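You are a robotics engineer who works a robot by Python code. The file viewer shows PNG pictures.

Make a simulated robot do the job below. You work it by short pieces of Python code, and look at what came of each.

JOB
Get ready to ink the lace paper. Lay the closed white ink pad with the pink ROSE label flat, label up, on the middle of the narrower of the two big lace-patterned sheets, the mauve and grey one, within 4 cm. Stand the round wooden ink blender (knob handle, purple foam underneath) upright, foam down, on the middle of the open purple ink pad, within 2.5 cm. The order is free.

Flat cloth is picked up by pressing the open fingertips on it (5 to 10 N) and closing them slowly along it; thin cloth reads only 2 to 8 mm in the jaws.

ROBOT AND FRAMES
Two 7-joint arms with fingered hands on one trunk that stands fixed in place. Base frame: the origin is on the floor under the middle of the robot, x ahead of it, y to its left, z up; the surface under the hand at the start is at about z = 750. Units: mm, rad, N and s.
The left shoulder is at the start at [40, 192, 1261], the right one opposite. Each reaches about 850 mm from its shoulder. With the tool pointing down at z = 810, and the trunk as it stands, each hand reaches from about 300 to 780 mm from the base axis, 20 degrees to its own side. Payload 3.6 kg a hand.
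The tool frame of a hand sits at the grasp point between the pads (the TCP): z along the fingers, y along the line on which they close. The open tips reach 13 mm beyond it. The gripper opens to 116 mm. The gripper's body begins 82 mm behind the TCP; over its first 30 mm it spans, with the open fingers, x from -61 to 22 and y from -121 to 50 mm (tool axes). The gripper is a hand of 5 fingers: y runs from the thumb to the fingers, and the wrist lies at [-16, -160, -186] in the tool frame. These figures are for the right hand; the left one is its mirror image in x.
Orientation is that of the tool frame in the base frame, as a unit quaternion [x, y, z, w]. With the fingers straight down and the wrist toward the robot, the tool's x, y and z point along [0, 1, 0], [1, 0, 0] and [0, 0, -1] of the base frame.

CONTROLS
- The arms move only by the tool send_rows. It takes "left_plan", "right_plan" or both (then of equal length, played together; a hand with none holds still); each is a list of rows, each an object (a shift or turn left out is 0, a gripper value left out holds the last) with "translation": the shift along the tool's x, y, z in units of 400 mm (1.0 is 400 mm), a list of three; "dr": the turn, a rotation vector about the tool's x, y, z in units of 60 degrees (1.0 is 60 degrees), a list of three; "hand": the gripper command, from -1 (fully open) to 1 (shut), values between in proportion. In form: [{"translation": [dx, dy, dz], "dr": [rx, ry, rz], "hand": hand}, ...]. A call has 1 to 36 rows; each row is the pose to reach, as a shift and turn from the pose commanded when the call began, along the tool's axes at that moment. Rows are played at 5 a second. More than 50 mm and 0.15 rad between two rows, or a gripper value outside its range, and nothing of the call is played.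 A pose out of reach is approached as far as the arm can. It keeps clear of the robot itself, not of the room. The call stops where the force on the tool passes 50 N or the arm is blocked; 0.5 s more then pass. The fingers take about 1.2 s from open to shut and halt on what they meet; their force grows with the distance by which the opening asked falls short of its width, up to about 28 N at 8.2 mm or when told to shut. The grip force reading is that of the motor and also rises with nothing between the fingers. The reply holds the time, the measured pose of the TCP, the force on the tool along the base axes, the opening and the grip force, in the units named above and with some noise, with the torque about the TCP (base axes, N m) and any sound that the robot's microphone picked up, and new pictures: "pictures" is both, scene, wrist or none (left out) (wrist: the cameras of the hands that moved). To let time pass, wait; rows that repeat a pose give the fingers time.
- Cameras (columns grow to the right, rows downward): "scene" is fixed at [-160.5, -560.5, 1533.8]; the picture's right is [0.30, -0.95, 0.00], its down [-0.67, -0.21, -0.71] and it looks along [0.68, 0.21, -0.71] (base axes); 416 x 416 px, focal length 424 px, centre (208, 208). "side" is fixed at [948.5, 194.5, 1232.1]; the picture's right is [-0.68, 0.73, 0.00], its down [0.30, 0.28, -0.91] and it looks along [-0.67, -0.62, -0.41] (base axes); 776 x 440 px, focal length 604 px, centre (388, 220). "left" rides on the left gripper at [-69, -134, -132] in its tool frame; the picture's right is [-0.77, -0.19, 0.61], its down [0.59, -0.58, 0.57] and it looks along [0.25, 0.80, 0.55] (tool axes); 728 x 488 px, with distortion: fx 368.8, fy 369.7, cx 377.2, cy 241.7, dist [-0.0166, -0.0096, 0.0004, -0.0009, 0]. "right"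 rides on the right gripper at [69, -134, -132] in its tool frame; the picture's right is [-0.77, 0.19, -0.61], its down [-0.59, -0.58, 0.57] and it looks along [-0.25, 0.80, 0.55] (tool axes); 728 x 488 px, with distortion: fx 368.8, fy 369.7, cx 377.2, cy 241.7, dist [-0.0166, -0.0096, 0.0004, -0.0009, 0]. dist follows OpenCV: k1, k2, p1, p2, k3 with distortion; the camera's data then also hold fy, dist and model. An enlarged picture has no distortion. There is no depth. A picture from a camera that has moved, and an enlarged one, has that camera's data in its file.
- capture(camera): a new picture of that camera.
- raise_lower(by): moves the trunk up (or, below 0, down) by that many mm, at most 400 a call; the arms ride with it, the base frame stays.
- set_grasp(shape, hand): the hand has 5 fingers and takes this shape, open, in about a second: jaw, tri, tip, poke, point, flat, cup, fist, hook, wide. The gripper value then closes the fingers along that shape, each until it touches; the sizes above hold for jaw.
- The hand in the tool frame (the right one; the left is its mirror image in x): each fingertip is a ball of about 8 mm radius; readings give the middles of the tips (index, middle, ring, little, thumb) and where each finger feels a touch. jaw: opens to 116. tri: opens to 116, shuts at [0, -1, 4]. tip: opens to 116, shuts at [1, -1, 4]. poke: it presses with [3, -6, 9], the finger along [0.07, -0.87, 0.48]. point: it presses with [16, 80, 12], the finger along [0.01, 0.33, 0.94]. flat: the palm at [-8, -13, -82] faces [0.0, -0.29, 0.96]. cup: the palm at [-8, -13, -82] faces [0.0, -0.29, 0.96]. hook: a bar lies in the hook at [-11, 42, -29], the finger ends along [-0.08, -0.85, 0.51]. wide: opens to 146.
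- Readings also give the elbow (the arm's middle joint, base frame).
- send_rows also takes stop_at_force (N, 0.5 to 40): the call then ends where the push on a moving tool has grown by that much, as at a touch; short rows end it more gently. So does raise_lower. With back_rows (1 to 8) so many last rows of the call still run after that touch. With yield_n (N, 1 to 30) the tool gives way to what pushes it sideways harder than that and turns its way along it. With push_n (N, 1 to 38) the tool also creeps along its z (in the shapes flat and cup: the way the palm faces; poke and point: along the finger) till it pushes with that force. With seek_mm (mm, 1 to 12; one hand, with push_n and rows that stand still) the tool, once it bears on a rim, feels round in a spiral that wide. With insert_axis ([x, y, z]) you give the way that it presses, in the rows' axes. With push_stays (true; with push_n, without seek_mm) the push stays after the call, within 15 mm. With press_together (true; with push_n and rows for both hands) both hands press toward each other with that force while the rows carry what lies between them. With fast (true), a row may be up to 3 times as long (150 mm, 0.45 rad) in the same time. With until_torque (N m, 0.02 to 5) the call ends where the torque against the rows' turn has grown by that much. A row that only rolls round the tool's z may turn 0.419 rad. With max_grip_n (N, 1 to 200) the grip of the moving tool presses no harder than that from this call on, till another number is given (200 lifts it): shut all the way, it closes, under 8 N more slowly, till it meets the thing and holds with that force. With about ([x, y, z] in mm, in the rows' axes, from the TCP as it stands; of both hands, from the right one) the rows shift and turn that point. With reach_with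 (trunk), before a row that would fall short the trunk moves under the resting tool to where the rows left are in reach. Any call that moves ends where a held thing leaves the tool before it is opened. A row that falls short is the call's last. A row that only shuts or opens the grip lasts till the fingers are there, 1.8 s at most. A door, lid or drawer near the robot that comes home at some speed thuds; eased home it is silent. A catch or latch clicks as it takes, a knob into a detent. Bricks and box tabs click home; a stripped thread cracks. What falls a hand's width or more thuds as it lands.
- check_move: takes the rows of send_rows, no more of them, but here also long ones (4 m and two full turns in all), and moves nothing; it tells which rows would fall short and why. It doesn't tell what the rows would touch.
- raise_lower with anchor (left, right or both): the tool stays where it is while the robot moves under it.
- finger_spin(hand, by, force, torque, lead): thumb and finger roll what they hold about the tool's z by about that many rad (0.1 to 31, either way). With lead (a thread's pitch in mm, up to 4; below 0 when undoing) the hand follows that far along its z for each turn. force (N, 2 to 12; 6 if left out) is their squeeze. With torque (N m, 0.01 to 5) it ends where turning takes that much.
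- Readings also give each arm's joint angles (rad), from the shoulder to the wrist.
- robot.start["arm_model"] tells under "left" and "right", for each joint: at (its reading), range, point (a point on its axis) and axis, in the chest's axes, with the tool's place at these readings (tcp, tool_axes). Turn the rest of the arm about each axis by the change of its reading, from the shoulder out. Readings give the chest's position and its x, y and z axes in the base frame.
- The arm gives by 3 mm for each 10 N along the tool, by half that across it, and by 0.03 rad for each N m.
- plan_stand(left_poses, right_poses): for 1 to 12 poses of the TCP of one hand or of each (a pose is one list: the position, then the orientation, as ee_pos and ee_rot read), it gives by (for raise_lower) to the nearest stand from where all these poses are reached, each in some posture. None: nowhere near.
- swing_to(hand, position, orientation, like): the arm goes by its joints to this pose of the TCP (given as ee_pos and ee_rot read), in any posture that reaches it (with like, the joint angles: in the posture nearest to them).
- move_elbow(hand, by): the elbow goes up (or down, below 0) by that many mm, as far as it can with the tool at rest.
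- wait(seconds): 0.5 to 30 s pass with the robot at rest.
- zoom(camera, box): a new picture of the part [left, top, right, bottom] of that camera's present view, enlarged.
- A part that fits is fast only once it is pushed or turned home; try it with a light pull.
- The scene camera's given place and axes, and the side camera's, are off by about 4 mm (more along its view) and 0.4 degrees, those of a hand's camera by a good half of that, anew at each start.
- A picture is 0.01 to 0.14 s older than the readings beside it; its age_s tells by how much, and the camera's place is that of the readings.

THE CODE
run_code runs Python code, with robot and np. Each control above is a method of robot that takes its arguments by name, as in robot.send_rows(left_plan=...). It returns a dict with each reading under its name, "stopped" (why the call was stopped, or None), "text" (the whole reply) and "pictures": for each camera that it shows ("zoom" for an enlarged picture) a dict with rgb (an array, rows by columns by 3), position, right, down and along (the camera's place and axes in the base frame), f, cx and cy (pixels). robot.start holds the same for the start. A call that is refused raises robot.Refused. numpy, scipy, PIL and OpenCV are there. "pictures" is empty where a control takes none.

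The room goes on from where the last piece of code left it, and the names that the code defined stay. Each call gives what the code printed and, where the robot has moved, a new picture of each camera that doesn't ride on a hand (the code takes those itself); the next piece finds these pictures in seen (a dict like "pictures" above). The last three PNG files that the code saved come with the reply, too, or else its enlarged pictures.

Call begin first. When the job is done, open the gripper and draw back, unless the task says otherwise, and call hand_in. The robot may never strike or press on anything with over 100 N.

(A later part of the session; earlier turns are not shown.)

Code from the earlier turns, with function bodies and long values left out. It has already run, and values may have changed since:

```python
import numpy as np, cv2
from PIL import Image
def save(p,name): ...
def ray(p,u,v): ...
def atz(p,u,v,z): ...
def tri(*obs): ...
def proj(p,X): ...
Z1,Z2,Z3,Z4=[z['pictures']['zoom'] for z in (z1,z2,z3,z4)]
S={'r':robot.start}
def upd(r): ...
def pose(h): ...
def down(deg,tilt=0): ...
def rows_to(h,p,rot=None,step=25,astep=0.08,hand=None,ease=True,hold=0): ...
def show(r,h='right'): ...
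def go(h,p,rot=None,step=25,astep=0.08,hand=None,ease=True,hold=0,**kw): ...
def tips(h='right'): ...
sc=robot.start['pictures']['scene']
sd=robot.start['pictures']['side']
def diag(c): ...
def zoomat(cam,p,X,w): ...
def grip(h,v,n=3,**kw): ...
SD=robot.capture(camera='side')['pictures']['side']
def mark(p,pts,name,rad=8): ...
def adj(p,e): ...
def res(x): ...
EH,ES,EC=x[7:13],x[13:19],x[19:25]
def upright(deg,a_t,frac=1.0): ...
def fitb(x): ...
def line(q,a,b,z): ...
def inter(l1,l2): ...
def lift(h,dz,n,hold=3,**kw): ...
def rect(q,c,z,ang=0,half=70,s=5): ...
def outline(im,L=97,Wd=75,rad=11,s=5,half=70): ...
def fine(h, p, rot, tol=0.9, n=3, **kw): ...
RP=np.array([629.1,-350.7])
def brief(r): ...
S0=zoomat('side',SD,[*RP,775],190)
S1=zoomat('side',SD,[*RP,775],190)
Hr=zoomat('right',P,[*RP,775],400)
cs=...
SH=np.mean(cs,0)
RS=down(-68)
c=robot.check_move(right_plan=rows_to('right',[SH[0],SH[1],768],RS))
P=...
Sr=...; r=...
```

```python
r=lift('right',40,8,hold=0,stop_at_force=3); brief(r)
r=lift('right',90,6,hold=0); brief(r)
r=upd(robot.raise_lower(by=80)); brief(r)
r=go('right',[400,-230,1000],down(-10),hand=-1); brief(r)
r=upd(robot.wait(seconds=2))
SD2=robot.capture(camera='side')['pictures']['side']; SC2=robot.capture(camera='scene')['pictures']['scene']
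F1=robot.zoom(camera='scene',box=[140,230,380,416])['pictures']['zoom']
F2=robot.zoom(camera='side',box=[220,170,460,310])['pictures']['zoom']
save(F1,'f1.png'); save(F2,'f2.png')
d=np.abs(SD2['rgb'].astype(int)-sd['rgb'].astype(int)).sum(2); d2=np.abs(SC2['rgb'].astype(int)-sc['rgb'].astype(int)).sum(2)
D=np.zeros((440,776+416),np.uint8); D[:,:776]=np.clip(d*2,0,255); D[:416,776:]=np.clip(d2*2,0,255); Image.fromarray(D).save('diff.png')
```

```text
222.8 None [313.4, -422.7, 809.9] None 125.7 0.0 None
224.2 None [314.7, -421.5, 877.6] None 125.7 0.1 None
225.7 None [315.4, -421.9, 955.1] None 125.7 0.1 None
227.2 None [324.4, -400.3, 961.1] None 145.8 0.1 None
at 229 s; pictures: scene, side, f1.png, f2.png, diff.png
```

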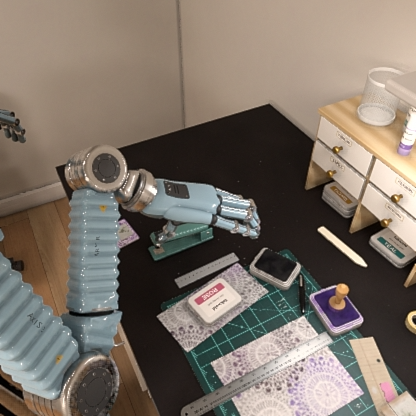

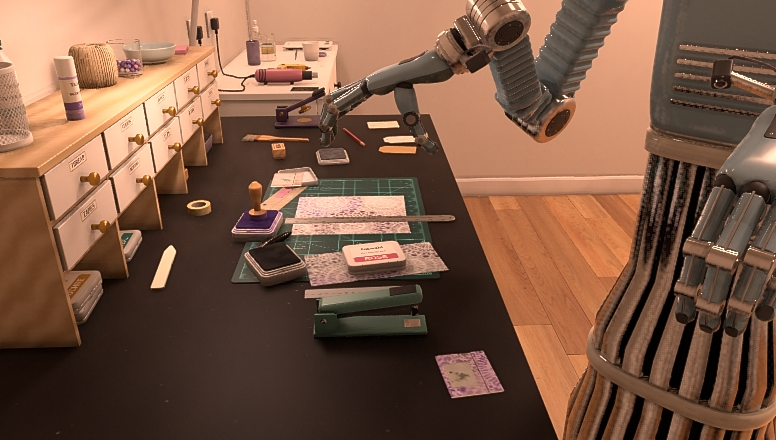

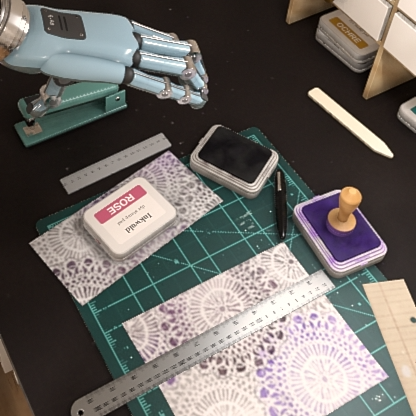

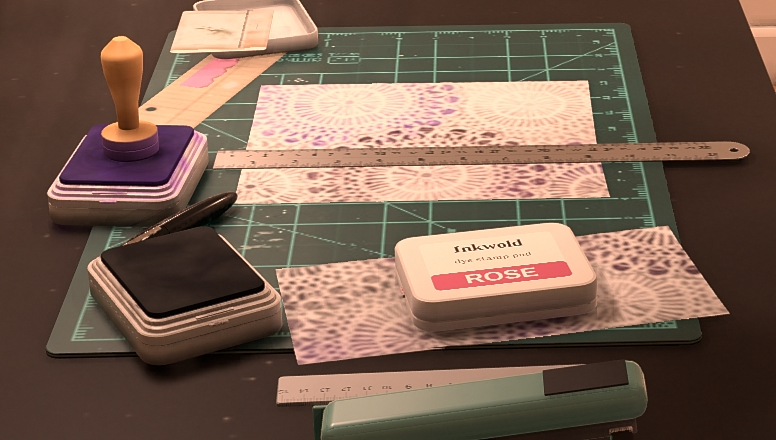

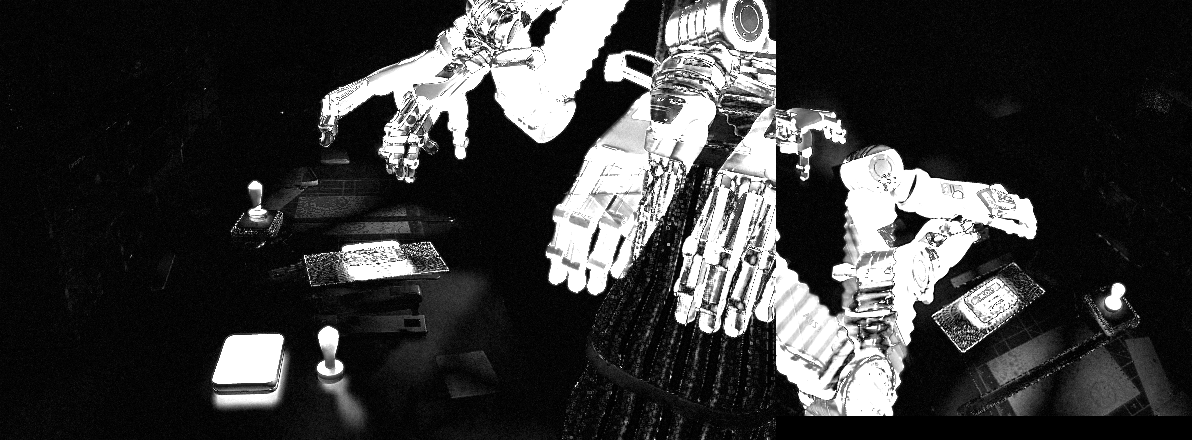

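```python
A,Bq=adj(F1,EC),adj(F2,ES)
cs=[tri((A,*a),(Bq,*b))[0] for a,b in [((171,152),(296,364)),((222,202),(277,269)),((80,305),(668,226)),((28,243),(730,314))]]
sh=np.mean(cs,0)
pad,e=tri((A,*diag([(79,212),(141,172),(176,211),(113,255)])),(Bq,*diag([(600,284),(413,304),(393,239),(570,222)])))
print('sheet',sh,'pad top',pad,e,'offset',np.linalg.norm((pad-sh)[:2]))
top,e1=tri((A,352,190),(Bq,120,38)); disc,e2=tri((A,344,217),(Bq,129,132)); pu,_=tri((adj(Z2,EC),340,226),(adj(Z4,ES),128,122))
print('blender top',top,'disc',disc,'purple',pu,'offset',np.linalg.norm((disc-pu)[:2]))
show(S['r']); show(S['r'],'left')
```

```text
sheet [ 314.6 -420.6  756.4] pad top [ 317.  -419.   775.3] [0.7 0.7] offset 2.7986938550971963
blender top [ 369.9 -662.7  851.1] disc [ 370.8 -664.2  794. ] purple [ 370.1 -664.7  778.8] offset 0.9355244545098826
t 229.2 stopped None
  ee_pos [324.6, -400.8, 961.1]
  ee_rot [0.969, 0.248, -0.001, -0.001]
  wrist_force [0.6, 0.0, -0.1]
  wrist_torque [0.0, 0.02, 0.02]
  width 145.8
  grip_force 0.0
  fingertips [[9.3, 79.5, -3.9], [-8.9, 80.3, -4.9], [-27.3, 80.7, -10.4], [-44.6, 77.7, -31.9], [-0.1, -80.2, -3.2]]
  joint angles [-0.129, 0.393, 0.147, 2.512, -0.3, -1.904, 0.878]
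  elbow [7.0, -315.1, 972.5]
t 229.2 stopped None
  ee_pos [409.9, 97.2, 967.2]
  ee_rot [0.708, 0.706, -0.015, -0.017]
  wrist_force [0.6, 1.1, 0.0]
  wrist_torque [0.02, -0.02, 0.0]
  width 115.9
  grip_force 0.1
  fingertips [[-8.7, 65.8, 4.8], [9.8, 65.5, 5.0], [28.8, 66.4, -0.6], [43.6, 66.5, -19.7], [0.1, -67.1, 4.6]]
  joint angles [0.169, 0.232, -0.419, 2.468, -0.126, -1.775, 0.475]
  elbow [102.1, 249.1, 959.9]
at 229 s; pictures: none, as the robot has not moved
```

Request:
hand_in()

```text
Handed in.
```

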